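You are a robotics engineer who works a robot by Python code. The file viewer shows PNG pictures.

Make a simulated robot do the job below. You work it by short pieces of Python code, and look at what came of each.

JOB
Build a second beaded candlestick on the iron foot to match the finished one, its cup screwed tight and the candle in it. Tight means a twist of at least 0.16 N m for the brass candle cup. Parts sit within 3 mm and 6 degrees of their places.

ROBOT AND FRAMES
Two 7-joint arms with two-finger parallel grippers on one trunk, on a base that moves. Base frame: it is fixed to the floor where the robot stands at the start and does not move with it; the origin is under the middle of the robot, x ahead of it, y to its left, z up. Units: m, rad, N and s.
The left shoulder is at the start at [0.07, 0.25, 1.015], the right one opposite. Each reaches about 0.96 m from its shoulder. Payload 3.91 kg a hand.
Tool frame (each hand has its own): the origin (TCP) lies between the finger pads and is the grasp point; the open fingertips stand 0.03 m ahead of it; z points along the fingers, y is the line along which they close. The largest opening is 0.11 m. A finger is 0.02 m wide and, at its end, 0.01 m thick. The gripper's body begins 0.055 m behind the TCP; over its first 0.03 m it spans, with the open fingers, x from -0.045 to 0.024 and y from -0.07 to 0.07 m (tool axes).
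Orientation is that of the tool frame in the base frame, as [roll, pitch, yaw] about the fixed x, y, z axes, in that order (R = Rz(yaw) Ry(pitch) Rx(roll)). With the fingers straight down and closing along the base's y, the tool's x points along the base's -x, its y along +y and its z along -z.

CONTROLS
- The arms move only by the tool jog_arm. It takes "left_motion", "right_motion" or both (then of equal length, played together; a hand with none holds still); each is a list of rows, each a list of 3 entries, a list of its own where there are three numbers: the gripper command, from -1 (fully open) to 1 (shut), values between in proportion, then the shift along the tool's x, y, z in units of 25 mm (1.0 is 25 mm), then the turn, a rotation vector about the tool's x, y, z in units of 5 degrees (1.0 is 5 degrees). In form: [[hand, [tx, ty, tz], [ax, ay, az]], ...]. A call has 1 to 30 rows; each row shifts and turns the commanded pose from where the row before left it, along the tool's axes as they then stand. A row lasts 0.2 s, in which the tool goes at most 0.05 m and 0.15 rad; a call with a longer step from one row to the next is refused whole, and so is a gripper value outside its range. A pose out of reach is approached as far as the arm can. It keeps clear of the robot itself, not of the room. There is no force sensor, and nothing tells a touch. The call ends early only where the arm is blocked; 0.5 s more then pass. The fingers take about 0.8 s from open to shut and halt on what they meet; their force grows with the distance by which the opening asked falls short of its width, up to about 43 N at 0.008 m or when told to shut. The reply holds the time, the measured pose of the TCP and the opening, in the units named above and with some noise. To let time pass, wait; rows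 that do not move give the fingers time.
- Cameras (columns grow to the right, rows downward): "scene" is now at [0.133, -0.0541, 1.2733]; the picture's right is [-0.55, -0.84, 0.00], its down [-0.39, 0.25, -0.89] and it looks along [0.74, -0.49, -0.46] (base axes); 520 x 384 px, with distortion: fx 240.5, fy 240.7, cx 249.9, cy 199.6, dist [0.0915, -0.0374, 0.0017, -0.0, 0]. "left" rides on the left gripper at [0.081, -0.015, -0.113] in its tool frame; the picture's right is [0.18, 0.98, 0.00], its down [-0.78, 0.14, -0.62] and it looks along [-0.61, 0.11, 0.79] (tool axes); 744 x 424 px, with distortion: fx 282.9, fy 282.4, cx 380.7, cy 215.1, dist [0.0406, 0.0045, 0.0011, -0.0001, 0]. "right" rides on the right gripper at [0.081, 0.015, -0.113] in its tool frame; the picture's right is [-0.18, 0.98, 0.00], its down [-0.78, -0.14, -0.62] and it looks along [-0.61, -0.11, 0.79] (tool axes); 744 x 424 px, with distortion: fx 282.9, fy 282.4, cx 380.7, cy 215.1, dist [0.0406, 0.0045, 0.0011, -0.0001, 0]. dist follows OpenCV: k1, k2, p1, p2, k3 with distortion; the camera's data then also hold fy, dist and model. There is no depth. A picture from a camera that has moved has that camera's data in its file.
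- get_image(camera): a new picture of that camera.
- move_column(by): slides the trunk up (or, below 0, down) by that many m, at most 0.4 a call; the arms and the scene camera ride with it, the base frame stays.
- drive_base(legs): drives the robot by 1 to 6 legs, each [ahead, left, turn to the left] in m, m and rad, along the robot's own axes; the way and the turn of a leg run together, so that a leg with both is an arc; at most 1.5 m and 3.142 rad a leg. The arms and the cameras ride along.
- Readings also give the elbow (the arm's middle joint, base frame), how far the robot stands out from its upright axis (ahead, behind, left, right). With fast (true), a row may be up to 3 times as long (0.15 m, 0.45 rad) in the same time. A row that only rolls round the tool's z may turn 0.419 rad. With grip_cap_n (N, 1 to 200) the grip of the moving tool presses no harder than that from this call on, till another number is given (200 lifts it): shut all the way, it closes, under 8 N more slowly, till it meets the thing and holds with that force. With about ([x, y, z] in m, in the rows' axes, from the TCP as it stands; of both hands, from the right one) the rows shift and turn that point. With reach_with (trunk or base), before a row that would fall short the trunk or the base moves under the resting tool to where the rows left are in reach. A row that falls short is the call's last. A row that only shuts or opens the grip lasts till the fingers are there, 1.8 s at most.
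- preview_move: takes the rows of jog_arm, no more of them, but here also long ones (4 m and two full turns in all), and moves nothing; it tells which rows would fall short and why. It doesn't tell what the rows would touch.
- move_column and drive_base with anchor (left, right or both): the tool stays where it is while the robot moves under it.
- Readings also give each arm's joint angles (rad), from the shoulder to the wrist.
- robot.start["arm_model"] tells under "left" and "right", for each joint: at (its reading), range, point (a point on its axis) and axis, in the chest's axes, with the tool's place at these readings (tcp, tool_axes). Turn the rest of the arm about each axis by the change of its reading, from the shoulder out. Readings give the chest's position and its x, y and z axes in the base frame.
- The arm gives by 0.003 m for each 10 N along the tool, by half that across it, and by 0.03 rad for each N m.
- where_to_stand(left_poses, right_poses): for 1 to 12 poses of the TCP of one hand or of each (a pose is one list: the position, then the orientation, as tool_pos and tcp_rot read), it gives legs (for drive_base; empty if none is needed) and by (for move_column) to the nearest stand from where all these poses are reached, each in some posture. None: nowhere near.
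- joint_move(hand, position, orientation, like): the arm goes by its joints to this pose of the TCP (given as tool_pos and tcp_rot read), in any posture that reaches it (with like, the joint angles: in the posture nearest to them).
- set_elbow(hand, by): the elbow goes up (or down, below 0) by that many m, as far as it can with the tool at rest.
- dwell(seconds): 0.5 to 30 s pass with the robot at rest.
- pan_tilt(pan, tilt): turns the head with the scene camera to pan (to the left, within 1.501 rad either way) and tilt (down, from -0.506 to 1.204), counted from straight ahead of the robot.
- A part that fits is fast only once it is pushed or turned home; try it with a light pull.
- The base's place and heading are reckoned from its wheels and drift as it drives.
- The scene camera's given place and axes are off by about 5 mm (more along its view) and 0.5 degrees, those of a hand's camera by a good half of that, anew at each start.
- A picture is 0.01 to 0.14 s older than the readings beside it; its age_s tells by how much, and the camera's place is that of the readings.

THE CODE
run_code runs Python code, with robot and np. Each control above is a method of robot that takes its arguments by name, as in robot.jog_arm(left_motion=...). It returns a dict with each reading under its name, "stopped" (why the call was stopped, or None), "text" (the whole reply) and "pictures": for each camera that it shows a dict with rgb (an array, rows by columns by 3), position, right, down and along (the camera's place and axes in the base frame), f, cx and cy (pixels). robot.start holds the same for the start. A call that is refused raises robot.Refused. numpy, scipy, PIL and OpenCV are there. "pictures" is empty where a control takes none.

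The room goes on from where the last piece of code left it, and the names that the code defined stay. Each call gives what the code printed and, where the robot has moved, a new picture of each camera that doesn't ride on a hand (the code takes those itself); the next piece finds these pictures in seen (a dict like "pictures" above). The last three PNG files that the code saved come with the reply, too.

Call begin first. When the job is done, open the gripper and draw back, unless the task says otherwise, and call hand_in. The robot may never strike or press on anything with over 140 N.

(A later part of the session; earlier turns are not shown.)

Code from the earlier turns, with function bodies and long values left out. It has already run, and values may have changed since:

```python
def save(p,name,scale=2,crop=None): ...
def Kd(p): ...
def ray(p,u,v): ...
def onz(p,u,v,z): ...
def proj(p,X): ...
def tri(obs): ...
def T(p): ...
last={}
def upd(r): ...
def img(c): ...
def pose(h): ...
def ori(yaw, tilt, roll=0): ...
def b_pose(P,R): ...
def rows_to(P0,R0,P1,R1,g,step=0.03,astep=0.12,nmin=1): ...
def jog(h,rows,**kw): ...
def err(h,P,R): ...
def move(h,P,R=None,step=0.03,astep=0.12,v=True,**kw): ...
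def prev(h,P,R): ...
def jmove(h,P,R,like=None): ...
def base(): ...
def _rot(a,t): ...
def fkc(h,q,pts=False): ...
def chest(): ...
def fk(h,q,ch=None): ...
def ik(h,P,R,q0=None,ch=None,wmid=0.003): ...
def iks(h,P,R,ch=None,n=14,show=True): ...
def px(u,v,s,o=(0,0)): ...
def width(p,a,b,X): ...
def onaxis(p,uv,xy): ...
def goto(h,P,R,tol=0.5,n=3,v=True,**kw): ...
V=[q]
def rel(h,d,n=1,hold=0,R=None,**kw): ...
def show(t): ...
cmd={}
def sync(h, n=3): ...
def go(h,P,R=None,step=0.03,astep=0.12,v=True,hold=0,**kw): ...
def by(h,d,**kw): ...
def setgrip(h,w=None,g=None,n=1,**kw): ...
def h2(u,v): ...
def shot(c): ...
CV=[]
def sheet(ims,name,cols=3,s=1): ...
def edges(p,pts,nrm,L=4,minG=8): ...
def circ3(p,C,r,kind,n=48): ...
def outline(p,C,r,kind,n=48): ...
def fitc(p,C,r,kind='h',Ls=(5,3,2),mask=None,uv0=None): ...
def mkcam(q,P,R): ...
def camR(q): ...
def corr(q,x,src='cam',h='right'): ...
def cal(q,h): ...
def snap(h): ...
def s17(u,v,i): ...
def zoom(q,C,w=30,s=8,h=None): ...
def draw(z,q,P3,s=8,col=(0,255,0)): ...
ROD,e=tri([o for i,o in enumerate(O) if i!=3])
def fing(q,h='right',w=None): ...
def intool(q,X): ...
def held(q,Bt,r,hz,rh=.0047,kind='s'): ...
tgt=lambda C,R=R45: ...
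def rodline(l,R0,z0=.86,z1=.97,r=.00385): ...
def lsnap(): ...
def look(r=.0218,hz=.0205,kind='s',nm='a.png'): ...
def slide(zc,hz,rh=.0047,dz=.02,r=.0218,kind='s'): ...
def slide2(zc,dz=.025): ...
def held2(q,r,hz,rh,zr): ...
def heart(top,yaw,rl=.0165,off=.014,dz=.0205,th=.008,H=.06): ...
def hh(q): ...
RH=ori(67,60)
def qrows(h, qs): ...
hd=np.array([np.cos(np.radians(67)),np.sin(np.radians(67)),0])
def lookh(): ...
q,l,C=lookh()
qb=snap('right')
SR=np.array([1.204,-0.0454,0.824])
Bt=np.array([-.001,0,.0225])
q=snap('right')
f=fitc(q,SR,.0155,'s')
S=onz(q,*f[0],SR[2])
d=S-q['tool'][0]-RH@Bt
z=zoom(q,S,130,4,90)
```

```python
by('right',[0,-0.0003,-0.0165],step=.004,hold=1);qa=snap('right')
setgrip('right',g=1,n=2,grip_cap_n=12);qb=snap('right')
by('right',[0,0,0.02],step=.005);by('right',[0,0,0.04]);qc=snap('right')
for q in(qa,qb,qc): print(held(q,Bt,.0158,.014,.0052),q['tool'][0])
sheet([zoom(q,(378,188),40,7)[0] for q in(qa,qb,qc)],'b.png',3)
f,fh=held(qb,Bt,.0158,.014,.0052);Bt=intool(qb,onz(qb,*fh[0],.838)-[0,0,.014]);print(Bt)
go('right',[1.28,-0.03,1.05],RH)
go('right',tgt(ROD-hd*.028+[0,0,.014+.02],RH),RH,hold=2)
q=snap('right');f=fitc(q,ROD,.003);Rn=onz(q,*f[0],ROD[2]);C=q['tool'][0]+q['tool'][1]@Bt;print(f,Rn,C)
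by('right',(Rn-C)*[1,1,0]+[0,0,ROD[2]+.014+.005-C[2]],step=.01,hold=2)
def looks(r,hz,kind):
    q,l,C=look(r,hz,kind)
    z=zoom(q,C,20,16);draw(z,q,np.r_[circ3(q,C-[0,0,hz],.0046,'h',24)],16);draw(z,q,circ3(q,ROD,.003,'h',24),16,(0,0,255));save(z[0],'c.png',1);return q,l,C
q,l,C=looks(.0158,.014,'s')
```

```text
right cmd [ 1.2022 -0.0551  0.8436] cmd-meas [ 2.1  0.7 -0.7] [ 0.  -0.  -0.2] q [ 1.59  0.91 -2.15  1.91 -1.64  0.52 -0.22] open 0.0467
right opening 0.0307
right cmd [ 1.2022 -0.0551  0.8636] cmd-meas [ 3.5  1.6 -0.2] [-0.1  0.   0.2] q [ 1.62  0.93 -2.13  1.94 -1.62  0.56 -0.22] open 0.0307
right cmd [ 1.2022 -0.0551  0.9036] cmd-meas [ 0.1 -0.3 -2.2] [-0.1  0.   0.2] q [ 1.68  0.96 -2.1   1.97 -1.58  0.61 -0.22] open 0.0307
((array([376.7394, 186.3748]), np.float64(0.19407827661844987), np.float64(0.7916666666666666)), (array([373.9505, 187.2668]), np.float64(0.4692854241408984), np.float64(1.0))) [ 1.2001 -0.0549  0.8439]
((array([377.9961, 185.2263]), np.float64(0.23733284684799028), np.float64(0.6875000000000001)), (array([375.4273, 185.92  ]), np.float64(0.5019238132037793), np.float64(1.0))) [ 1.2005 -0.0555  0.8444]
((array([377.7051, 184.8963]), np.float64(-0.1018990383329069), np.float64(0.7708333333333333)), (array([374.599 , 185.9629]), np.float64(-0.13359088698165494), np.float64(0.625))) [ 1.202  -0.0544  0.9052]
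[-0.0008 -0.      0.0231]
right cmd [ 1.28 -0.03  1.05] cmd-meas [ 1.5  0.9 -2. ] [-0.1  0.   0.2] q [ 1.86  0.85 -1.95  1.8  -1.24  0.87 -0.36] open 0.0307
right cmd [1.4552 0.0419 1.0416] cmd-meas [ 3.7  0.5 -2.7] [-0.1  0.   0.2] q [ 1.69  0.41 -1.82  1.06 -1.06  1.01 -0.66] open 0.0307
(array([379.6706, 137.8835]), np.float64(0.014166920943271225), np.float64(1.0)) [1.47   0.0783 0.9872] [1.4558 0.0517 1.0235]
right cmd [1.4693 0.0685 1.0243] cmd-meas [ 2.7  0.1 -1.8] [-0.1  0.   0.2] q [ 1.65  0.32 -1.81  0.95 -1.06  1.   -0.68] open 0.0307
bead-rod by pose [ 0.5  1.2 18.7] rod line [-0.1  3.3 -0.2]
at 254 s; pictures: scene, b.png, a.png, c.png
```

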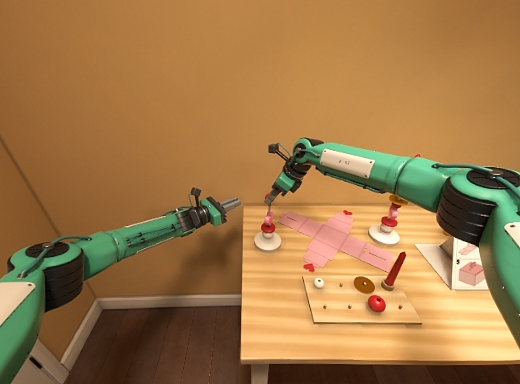

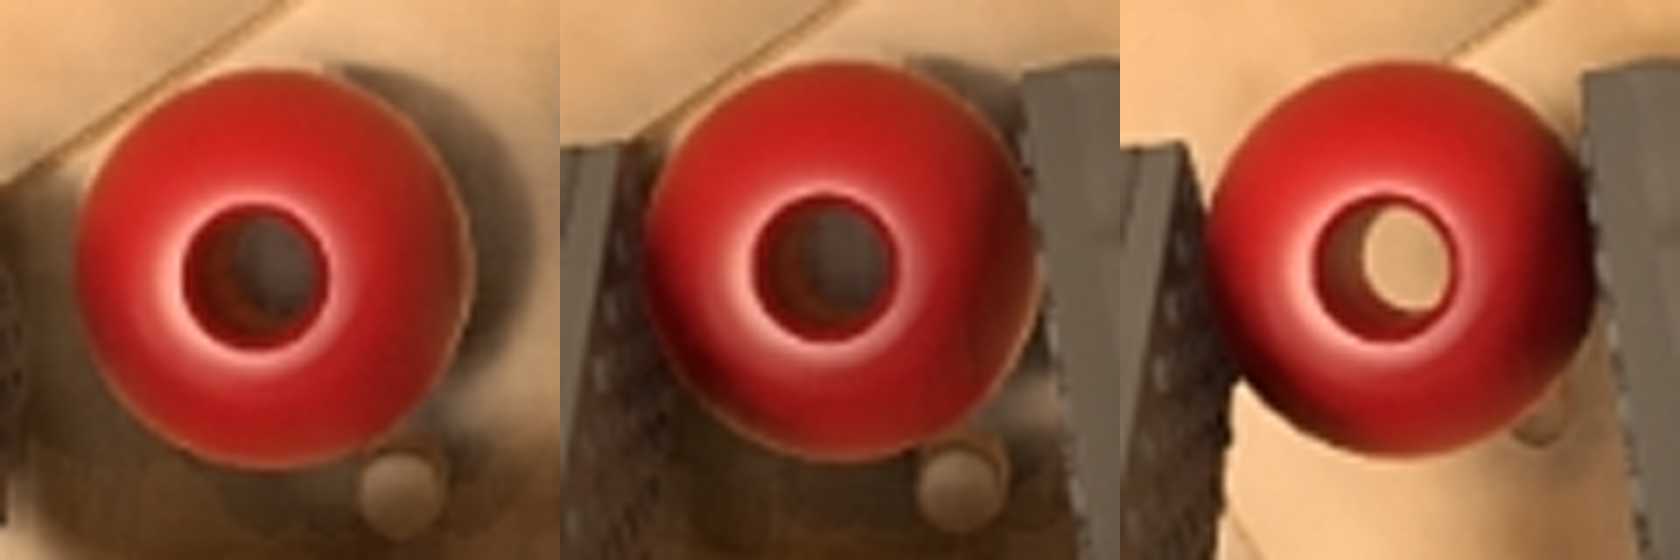

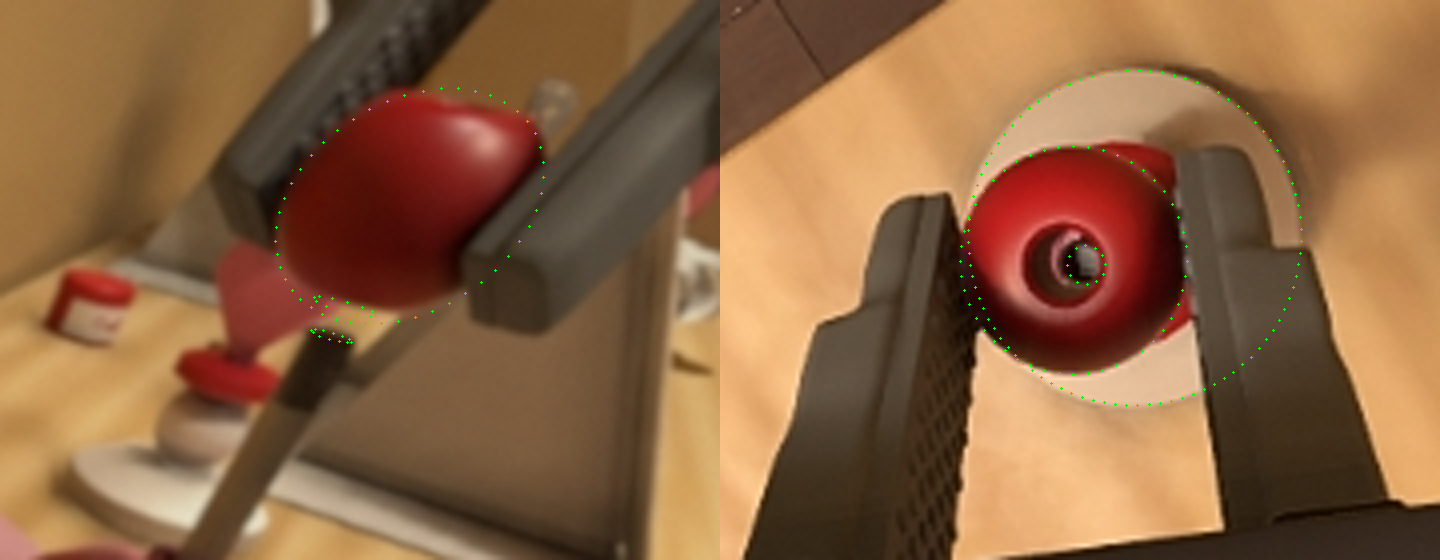

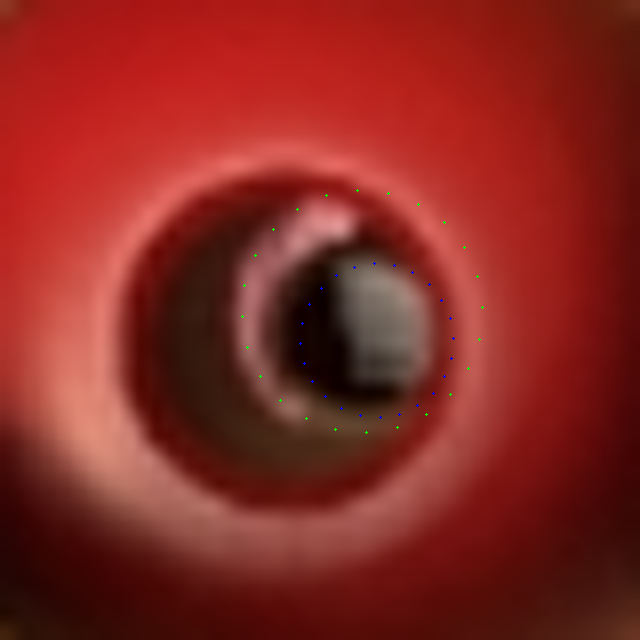

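```python
by('right',-hd*.0009+[0,0,-.003],hold=1)
by('right',[0,0,-.012],step=.002,hold=1);q,l,C=looks(.0158,.014,'s');fh=held(q,Bt,.0158,.014,.0052)[1];print(fh)
if np.linalg.norm(fh[0]-[375.2,185.9])<1.2:
    slide2(.959,.02);q,l,C=look(.0158,.014,'s','b.png')
```

```text
right cmd [1.469  0.0677 1.0213] cmd-meas [ 3.8  0.9 -1.1] [-0.1  0.   0.2] q [ 1.64  0.33 -1.81  0.96 -1.07  1.   -0.68] open 0.0307
right cmd [1.469  0.0677 1.0093] cmd-meas [3.  1.  0.5] [-0.1  0.   0.2] q [ 1.62  0.32 -1.81  0.95 -1.07  0.99 -0.69] open 0.0307
bead-rod by pose [ 0.4 -0.2  1.9] rod line [0.1 2.9 0. ]
(array([373.5995, 186.7407]), np.float64(-1.272888074141488), np.float64(0.4583333333333333))
at 257 s; pictures: scene, a.png, c.png
```

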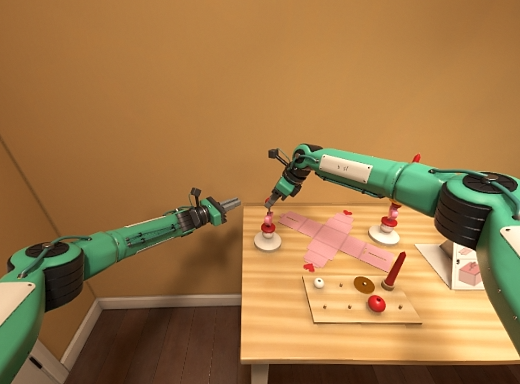

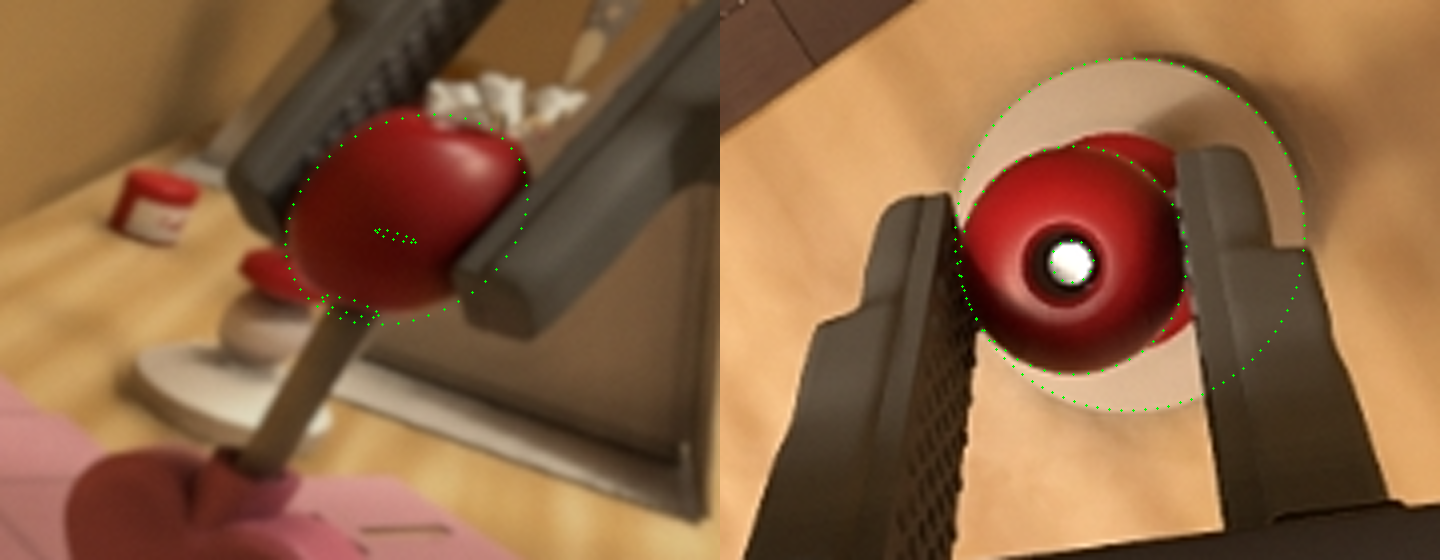

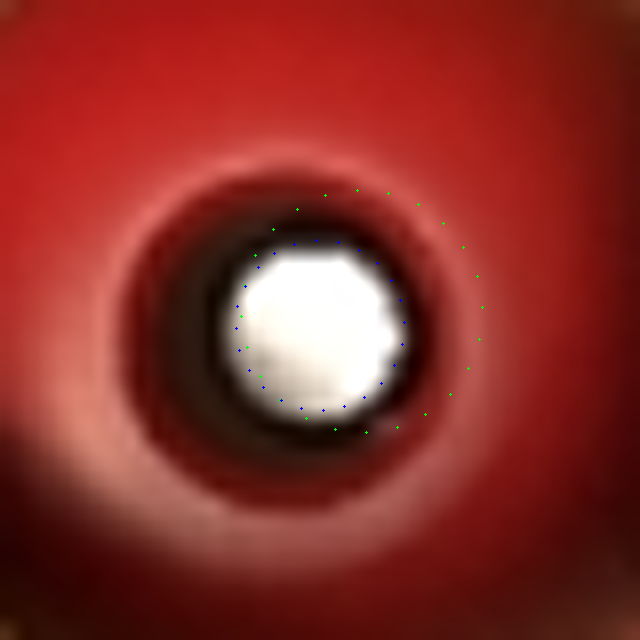

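```python
slide2(.958,.02)
setgrip('right',w=.05,n=2)
go('right',cmd['right'][0]-hd*.04+[0,0,.07]);l=lsnap();save(l,'b.png',3,(400,40,700,290))
go('right',[1.30,-0.08,1.03],ori(30,65))
PAN=np.array([1.2752,-0.2045,0.8135])
for yw,tl in((-40,70),(-40,60),(-35,75)):
    R=ori(yw,tl);print(ik('right',PAN-R@[-.005,0,.027],R,last['right_joint angles']));prev('right',PAN-R@[-.005,0,.027]+[0,0,.09],R)
zz=[zoom(cal(CV[6],'right'),PAN,45,6),zoom(cal(CV[1],'right'),PAN,45,6),zoom(cal(V[1],'right'),PAN,45,6)]
for z,q in zip(zz,(CV[6],CV[1],V[1])):
    q=cal(q,'right');draw(z,q,np.r_[circ3(q,PAN+[0,0,.0035],.029,'h'),circ3(q,PAN-[0,0,.0035],.029,'h')],6)
sheet([z[0] for z in zz],'a.png',3)
```

```text
[ -0.3   0.2 -17.7] z 0.9694 rod [ -10.1 -316.    -0.2] cmd-meas [ 3.3  0.2 -1. ]
[ -0.8   0.6 -28.5] z 0.9587 rod [  1.2 167.1   0.7] cmd-meas [ 3.4  0.3 -1.3]
right opening 0.0503
right cmd [1.4533 0.0308 1.0478] cmd-meas [ 0.   2.1 -1.3] [ 0.2 -0.1  0. ] q [ 1.7   0.42 -1.82  1.05 -1.05  1.03 -0.67] open 0.0503
right cmd [ 1.3  -0.08  1.03] cmd-meas [ 1.5  3.2 -3.3] [ 0.1 -0.3 -0.2] q [ 2.03  0.81 -2.2   1.84 -1.54  0.82  0.47] open 0.0503
(array([ 1.2522,  0.9236, -1.6458,  1.7153, -2.1823,  1.2783,  1.634 ]), np.float64(4.028412927512915e-05), np.float64(0.6800870374845887))
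every row is in reach
(array([ 1.2458,  0.9159, -1.6973,  1.7885, -2.4029,  1.3147,  1.7845]), np.float64(6.305562673067793e-05), np.float64(0.4594329411653022))
every row is in reach
(array([ 1.2455,  0.9328, -1.6143,  1.6772, -2.0744,  1.2514,  1.4663]), np.float64(3.103407992586989e-05), np.float64(0.755774468806238))
every row is in reach
at 263 s; pictures: scene, b.png, a.png
```

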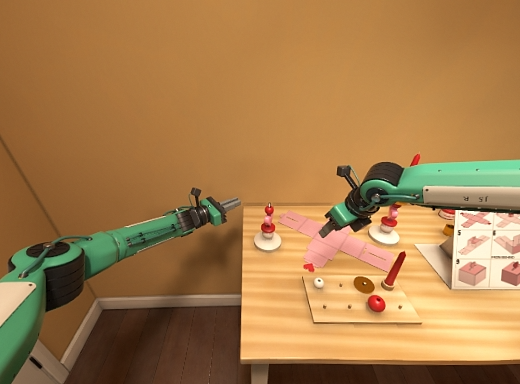

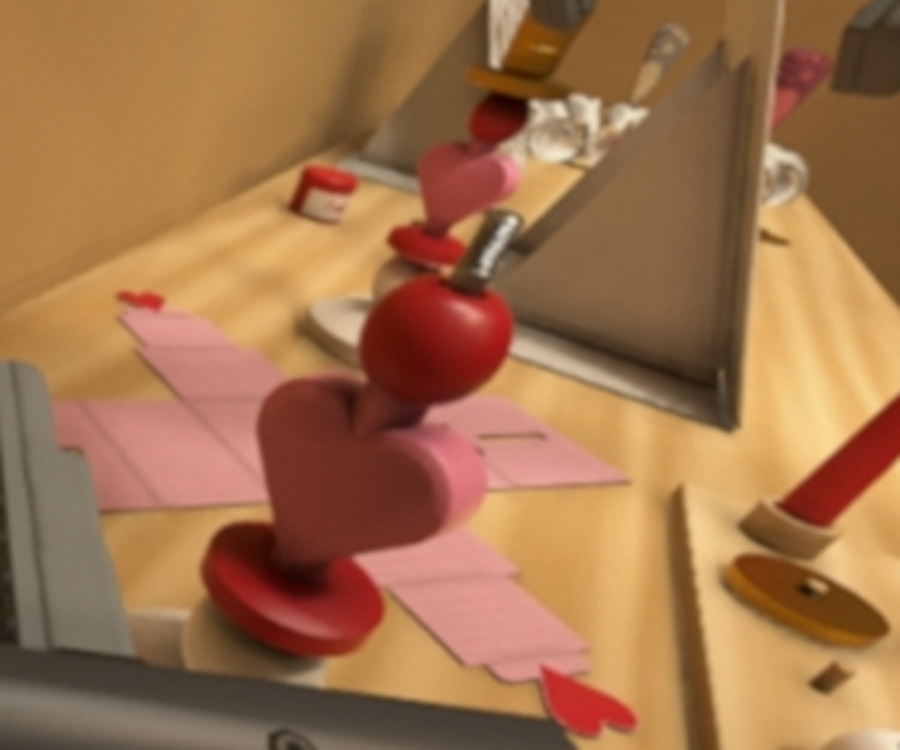

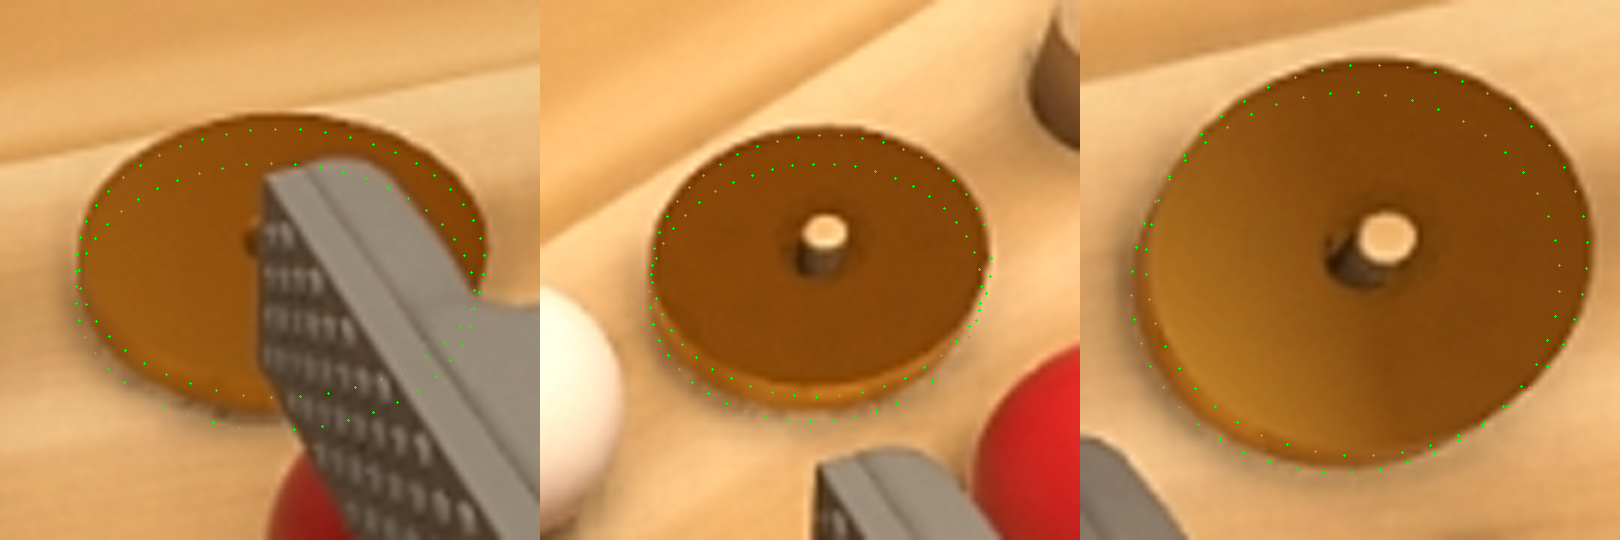

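```python
RP=ori(-30,65);PAN=np.array([1.2752,-0.2045,0.8155]);Bt=np.array([-.005,0,.029])
setgrip('right',w=.068)
go('right',[1.25,-0.14,1.02],RP)
go('right',tgt(PAN+[0,0.02,.10],RP),RP)
go('right',tgt(PAN+[0,0,.05],RP),RP,hold=1);q=snap('right')
f=fitc(q,PAN+[0,0,.0035],.0285);S=onz(q,*f[0],.819);print(f,S)
d=S-[0,0,.0035]-q['tool'][0]-RP@Bt
by('right',d+[0,0,.016],step=.01,hold=1);q=snap('right')
f=fitc(q,PAN+[0,0,.0035],.0285);S=onz(q,*f[0],.819);d=S-[0,0,.0035]-q['tool'][0]-RP@Bt;print(f,S,d)
z=zoom(q,S,170,3,120);draw(z,q,circ3(q,S,.0285,'h'),3);draw(z,q,fing(q),3,(0,0,255));save(z[0],'a.png',1)
save(img('scene'),'b.png',6,(290,210,450,330))
```

```text
right opening 0.0682
right cmd [ 1.25 -0.14  1.02] cmd-meas [ 3.7  0.4 -0.6] [-0.1 -0.   0.3] q [ 1.98  0.86 -2.13  2.01 -1.89  1.27  1.72] open 0.0682
right cmd [ 1.2685 -0.1806  0.9439] cmd-meas [ 2.9  2.5 -1.3] [-0.1 -0.   0.2] q [ 1.83  0.91 -2.16  1.91 -2.03  1.15  1.67] open 0.0682
right cmd [ 1.2685 -0.2006  0.8939] cmd-meas [3.9 3.1 0.1] [-0.  -0.1  0.3] q [ 1.73  0.92 -2.18  1.87 -2.12  1.08  1.68] open 0.0682
(array([377.675 , 175.5838]), np.float64(0.579800407274199), np.float64(0.9583333333333333)) [ 1.2752 -0.2048  0.819 ]
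right cmd [ 1.2724 -0.1979  0.8596] cmd-meas [ 3.3  2.3 -1.1] [-0.1 -0.   0.2] q [ 1.66  0.89 -2.17  1.81 -2.17  1.04  1.72] open 0.0682
(array([382.5204, 183.536 ]), np.float64(0.8368658025321004), np.float64(0.9166666666666666)) [ 1.2755 -0.2043  0.819 ] [-0.001  -0.0005 -0.0163]
at 270 s; pictures: scene, a.png, b.png
```

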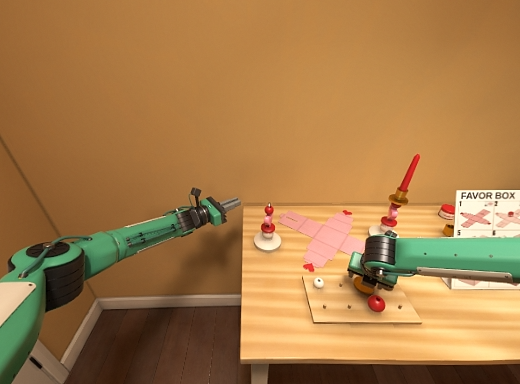

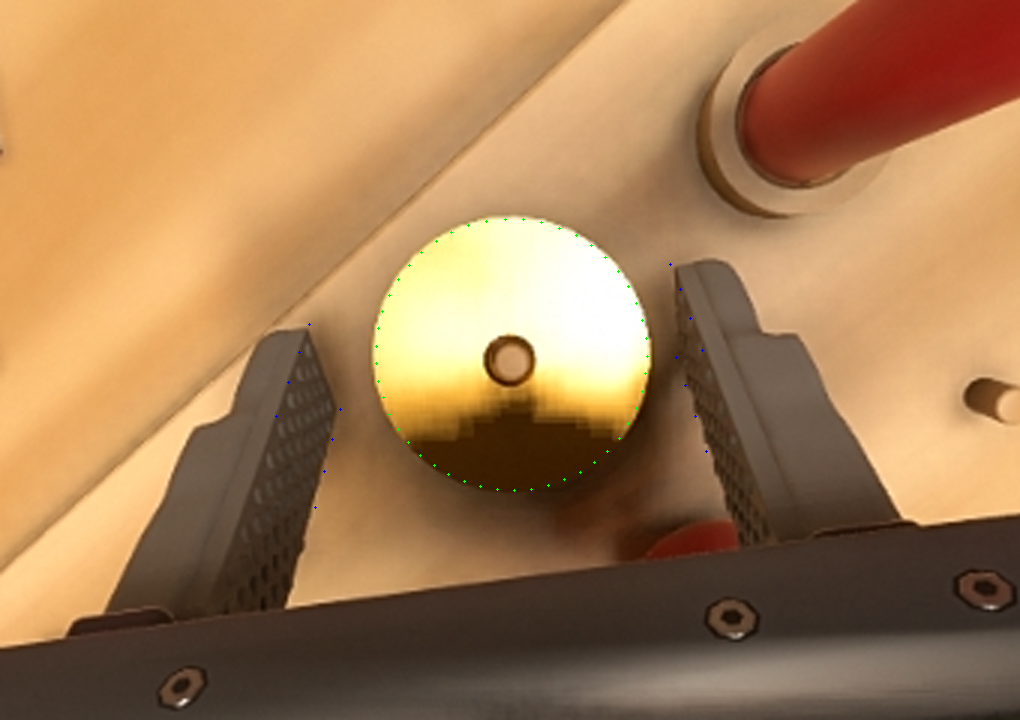

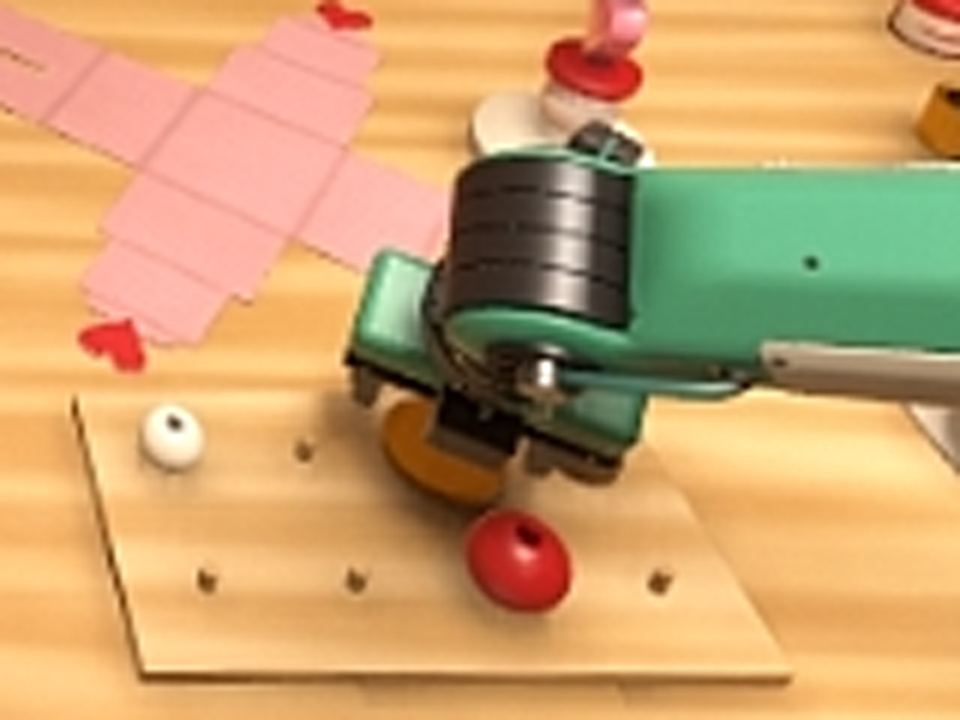

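```python
by('right',[-0.0008,-0.0004,-0.0162],step=.004,hold=1);qa=snap('right')
setgrip('right',g=1,n=2,grip_cap_n=18);qb=snap('right')
by('right',[0,0,0.018],step=.004);by('right',[0,0.0,0.02]);qc=snap('right')
for q in(qa,qb,qc): print(held2(q,.029,0,.0048,.0035),q['tool'][0])
sheet([zoom(q,(378,188),70,4)[0] for q in(qa,qb,qc)],'b.png',3)
save(lsnap(),'a.png',5,(580,150,744,300))
```

```text
right cmd [ 1.2716 -0.1983  0.8434] cmd-meas [ 1.7  0.9 -0.1] [-0.  -0.1  0.3] q [ 1.6   0.89 -2.13  1.8  -2.2   1.04  1.71] open 0.0682
right opening 0.0569
right cmd [ 1.2716 -0.1983  0.8614] cmd-meas [ 3.5  1.4 -0.5] [ 0.2 -0.2  0. ] q [ 1.62  0.9  -2.12  1.82 -2.17  1.08  1.69] open 0.0569
right cmd [ 1.2716 -0.1983  0.8814] cmd-meas [ 3.7  2.4 -0. ] [ 0.2 -0.1 -0. ] q [ 1.66  0.92 -2.1   1.84 -2.14  1.1   1.67] open 0.0569
((array([381.4744, 186.5143]), np.float64(-0.0012690160847607253), np.float64(0.8958333333333334)), (array([381.4548, 186.5445]), np.float64(1.299092716656863), np.float64(1.0))) [ 1.2692 -0.199   0.8437]
((array([379.0075, 187.8037]), np.float64(-0.032264215771482405), np.float64(0.8958333333333333)), (array([378.9569, 188.0322]), np.float64(1.3403577173903636), np.float64(0.9791666666666666))) [ 1.2692 -0.1996  0.8439]
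((array([378.9159, 187.8095]), np.float64(-0.10451963216087506), np.float64(0.9375)), (array([378.9356, 188.0034]), np.float64(1.3651880654884405), np.float64(1.0))) [ 1.2682 -0.2002  0.8809]
at 274 s; pictures: scene, b.png, a.png
```

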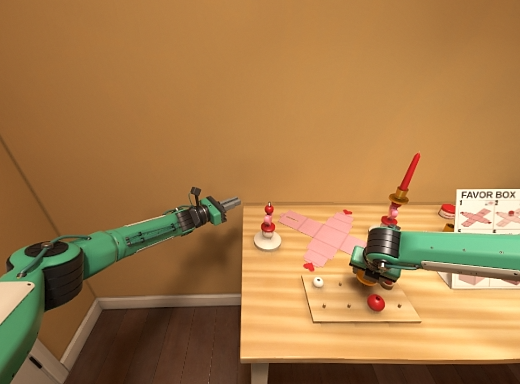

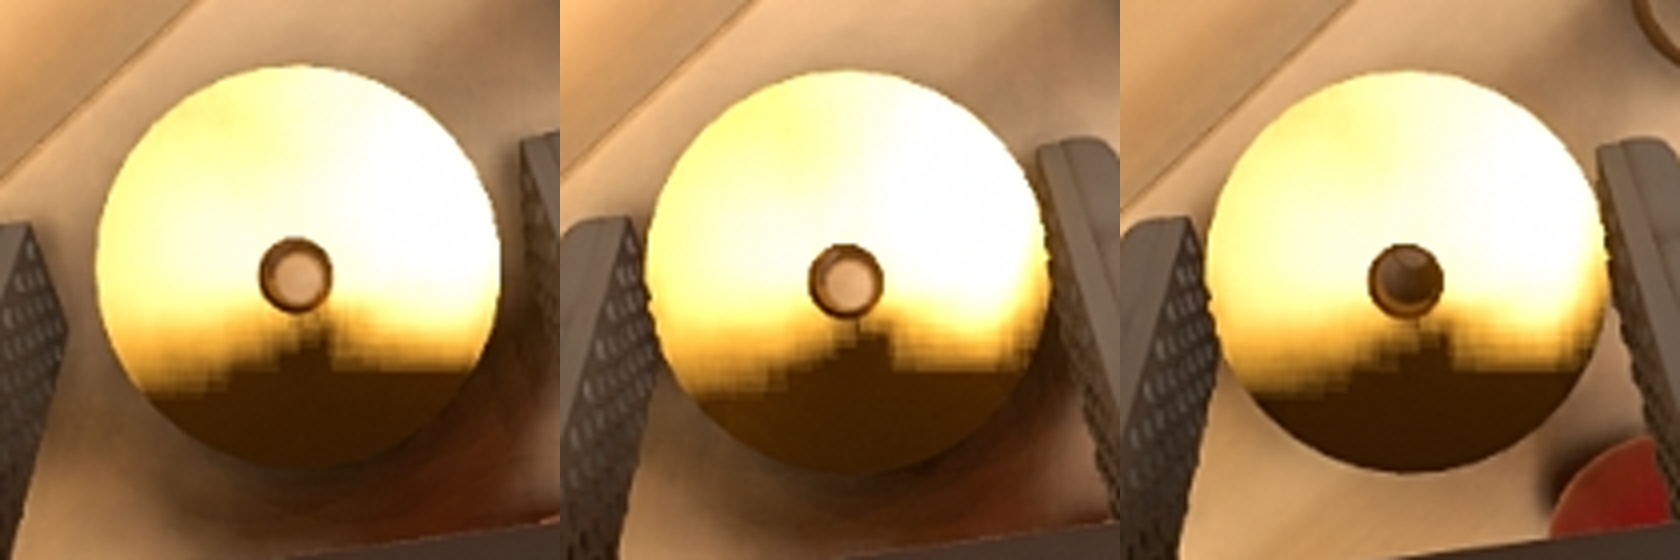

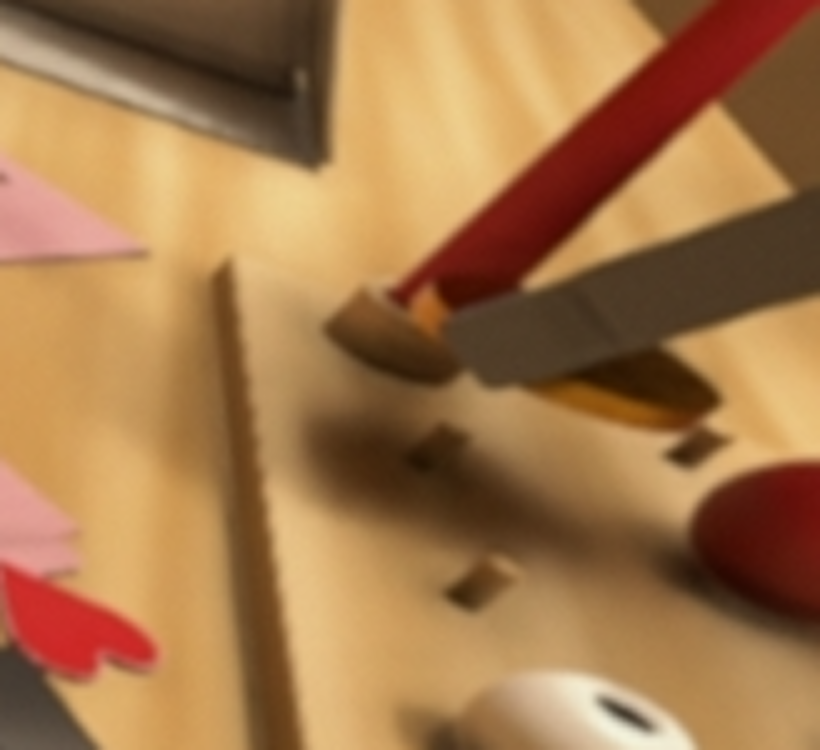

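```python
f,fh=held2(qb,.029,0,.0053,.0035);Bt=intool(qb,onz(qb,*f[0],.819)-[0,0,.0035]);print(Bt)
R65=ori(10,65)
go('right',cmd['right'][0]+[0,.04,.15],step=.02)
go('right',[1.34,-0.03,1.06],R65,step=.02)
go('right',tgt(ROD+[-.042,-.005,.025],R65),R65,step=.02,hold=2)
q=snap('right');f=fitc(q,ROD,.003);Rn=onz(q,*f[0],ROD[2]);C=q['tool'][0]+q['tool'][1]@Bt;print(f,Rn,C,held2(q,.029,0,.0053,.0035))
by('right',(Rn-C)*[1,1,0]+[0,0,ROD[2]+.0045+.005-C[2]],step=.01,hold=2)
q,l,C=looks(.029,.0035,'h')
```

```text
[-0.0058 -0.0001  0.0286]
right cmd [ 1.2716 -0.1583  1.0314] cmd-meas [ 3.4 -2.1 -1. ] [ 0.1 -0.2  0.1] q [ 1.88  0.91 -1.98  1.94 -1.9   1.34  1.61] open 0.0569
right cmd [ 1.34 -0.03  1.06] cmd-meas [2.9 1.4 0.4] [ 0.  0. -0.] q [ 1.84  0.68 -1.89  1.73 -1.74  1.11  0.92] open 0.0569
right cmd [1.4216 0.0714 1.0405] cmd-meas [1.  0.1 0.6] [ 0.1 -0.1 -0. ] q [ 1.74  0.36 -1.86  1.34 -1.7   1.09  0.87] open 0.0569
(array([374.4374, 113.8725]), np.float64(-0.001776698538463764), np.float64(1.0)) [1.4699 0.0782 0.9872] [1.4267 0.073  1.0114] ((array([378.9398, 187.9241]), np.float64(-0.06993719222163923), np.float64(0.8333333333333333)), (array([379.7843, 186.1494]), np.float64(-1.3170676530933048), np.float64(0.7291666666666667)))
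right cmd [1.4647 0.0766 1.0258] cmd-meas [ 2.1  1.  -1.5] [0.1 0.  0. ] q [ 1.69  0.27 -1.83  1.13 -1.66  1.07  0.74] open 0.0569
bead-rod by pose [-0.1 -0.6 11.4] rod line [-0.1  2.7  0.9]
at 282 s; pictures: scene, a.png, c.png
```

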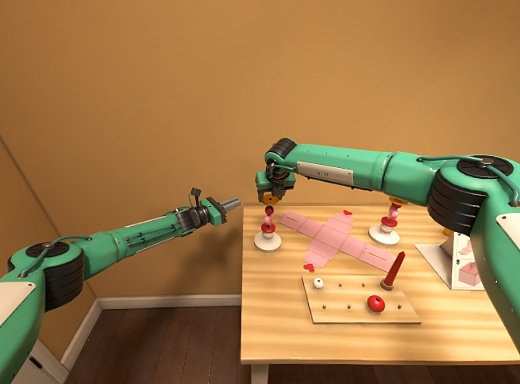

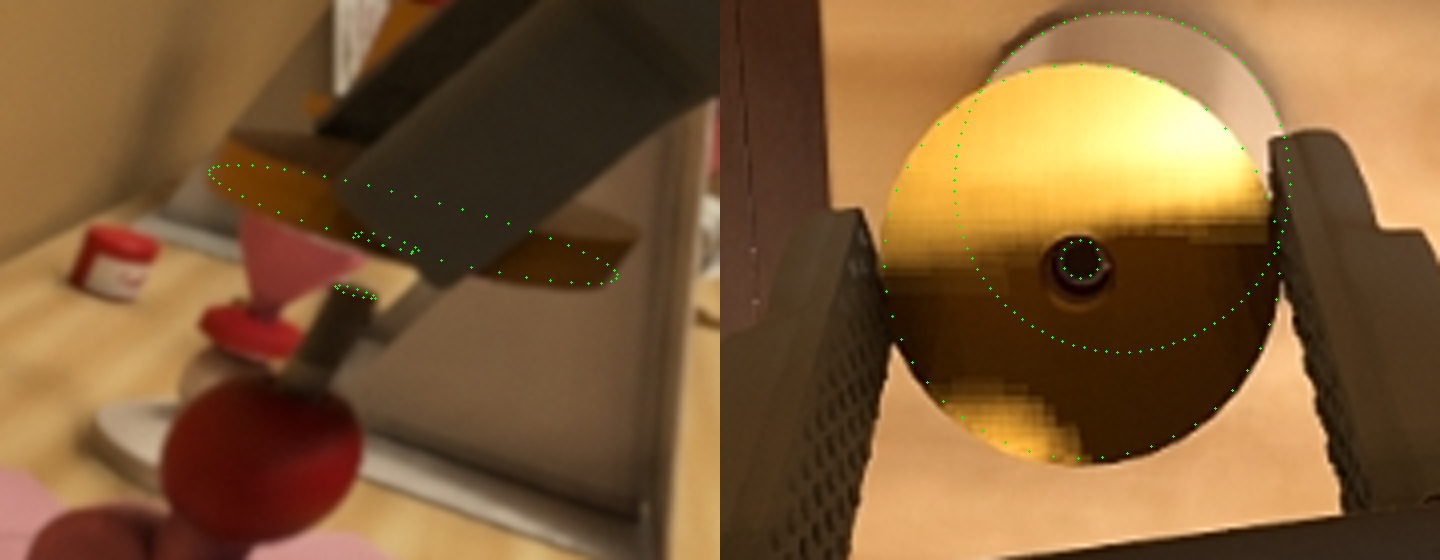

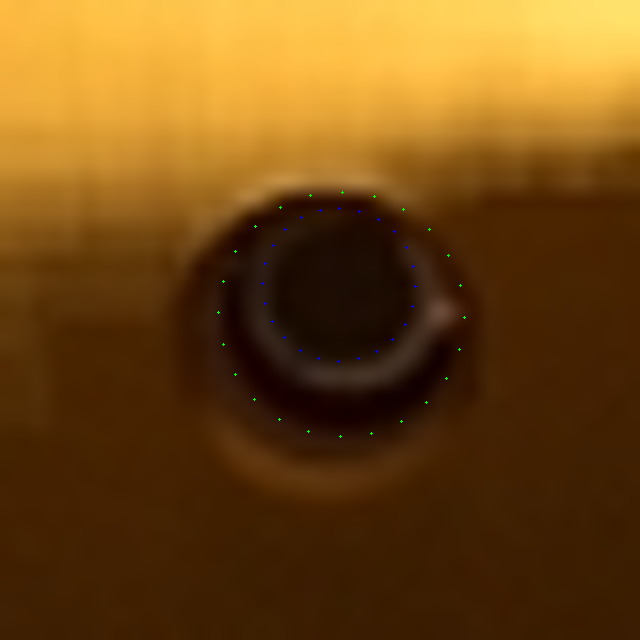

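```python
by('right',[.0001,.0006,-.004],hold=1)
by('right',[0,0,-.012],step=.002,hold=1);q,l,C=looks(.029,.0035,'h');f=held2(q,.029,0,.0053,.0035)[0];print(f)
if np.linalg.norm(f[0]-[378.94,187.9])<1:
    slide2(.9765,.01);q,l,C=look(.029,.0035,'h','b.png')
```

```text
right cmd [1.4648 0.0772 1.0218] cmd-meas [ 1.7  0.5 -0. ] [ 0.2 -0.2  0. ] q [ 1.68  0.27 -1.84  1.12 -1.66  1.07  0.74] open 0.0569
right cmd [1.4648 0.0772 1.0098] cmd-meas [ 1.4  1.9 -0.7] [ 0.1 -0.2 -0. ] q [ 1.67  0.27 -1.84  1.12 -1.68  1.05  0.74] open 0.0569
bead-rod by pose [ 0.6 -1.3 -5.2] rod line [ 2.6 33.4  1. ]
(array([378.8997, 187.8981]), np.float64(-0.058233278601254476), np.float64(0.7916666666666666))
[  0.5  -0.  -10.1] z 0.9771 rod [ -1.3 -40.7   1.3] cmd-meas [ 0.3  1.6 -1.3]
bead-rod by pose [  0.5  -0.  -10.1] rod line [ 1.8 32.9  1.8]
at 285 s; pictures: scene, a.png, c.png, b.png
```

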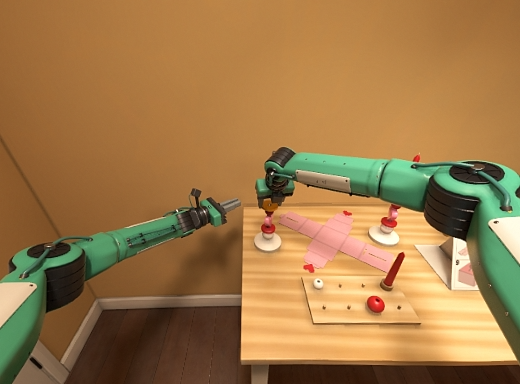

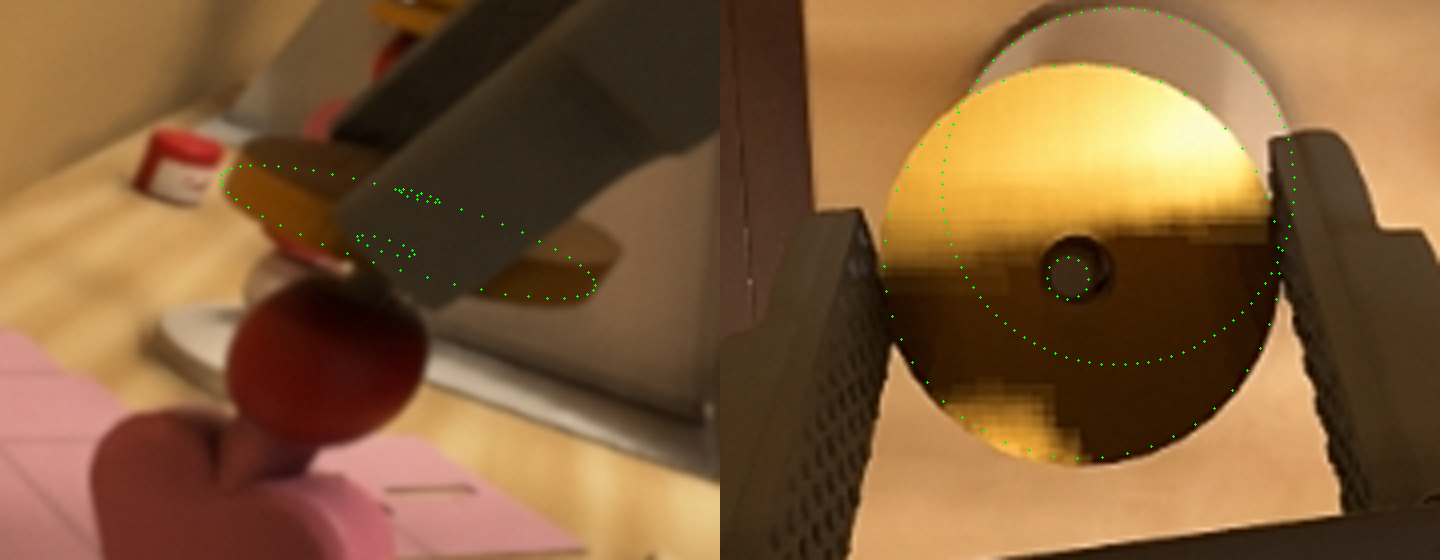

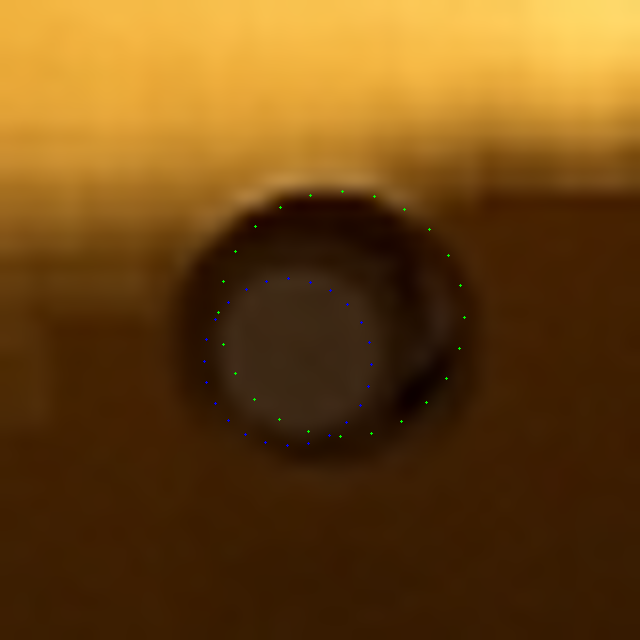

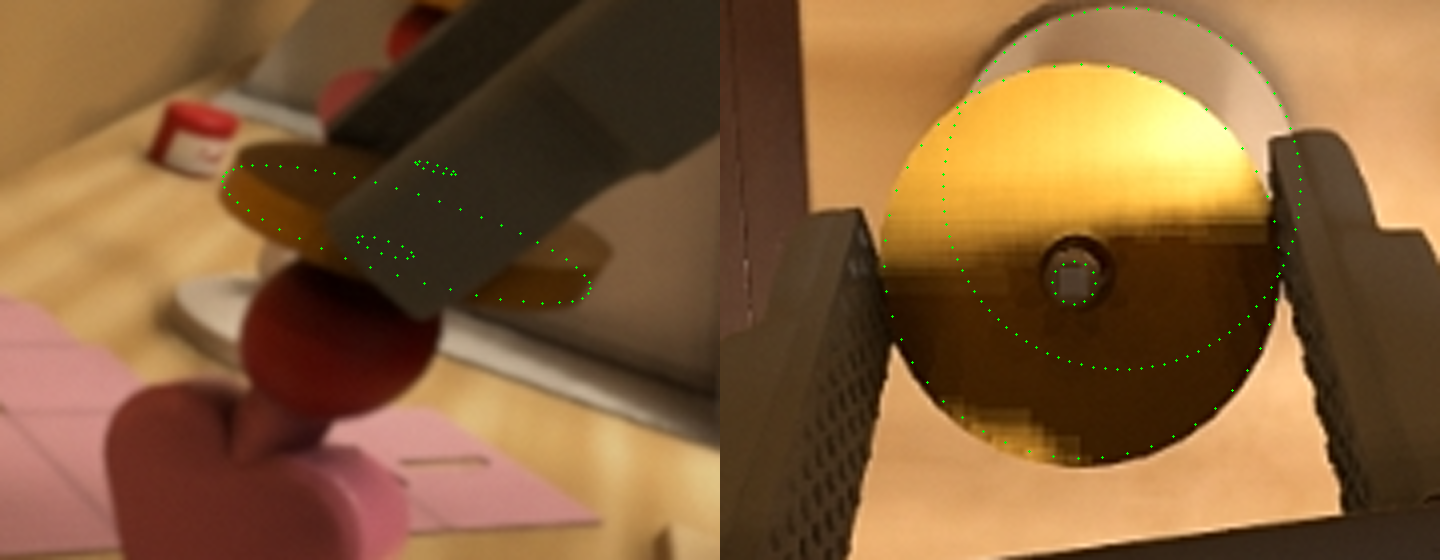

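```python
by('right',[0,0,-.001]);setgrip('right',w=.075,n=2)
go('right',cmd['right'][0]+[-.05,-.02,.08]);l=lsnap();save(l,'b.png',4,(440,40,680,280))
go('right',[1.30,-0.12,1.25],ori(0,50))
R=ori(-35,50);prev('right',[1.42,-0.55,1.24],R)
go('right',[1.42,-0.55,1.24],R,hold=1);c1=snap('right');save(c1,'a.png')
```

```text
right cmd [1.4646 0.0777 1.0033] cmd-meas [ 0.1  1.7 -2.2] [-0.  -0.1 -0.1] q [ 1.67  0.27 -1.86  1.12 -1.67  1.03  0.74] open 0.0567
right opening 0.0745
right cmd [1.4146 0.0577 1.0833] cmd-meas [1.1 3.3 1.1] [-0.  -0.1 -0.1] q [ 1.8   0.4  -1.83  1.38 -1.66  1.14  0.84] open 0.0745
right cmd [ 1.3  -0.12  1.25] cmd-meas [ 2.3  3.3 -4.2] [-0.   0.  -0.3] q [ 2.15  0.93 -1.8   1.9  -1.75  1.28  1.  ] open 0.0745
every row is in reach
right cmd [ 1.42 -0.55  1.24] cmd-meas [ 3.9  1.6 -1.6] [ 0.1 -0.2  0.1] q [ 1.99  0.94 -1.85  0.84 -1.77  1.16  0.52] open 0.0745
at 294 s; pictures: scene, b.png, a.png
```

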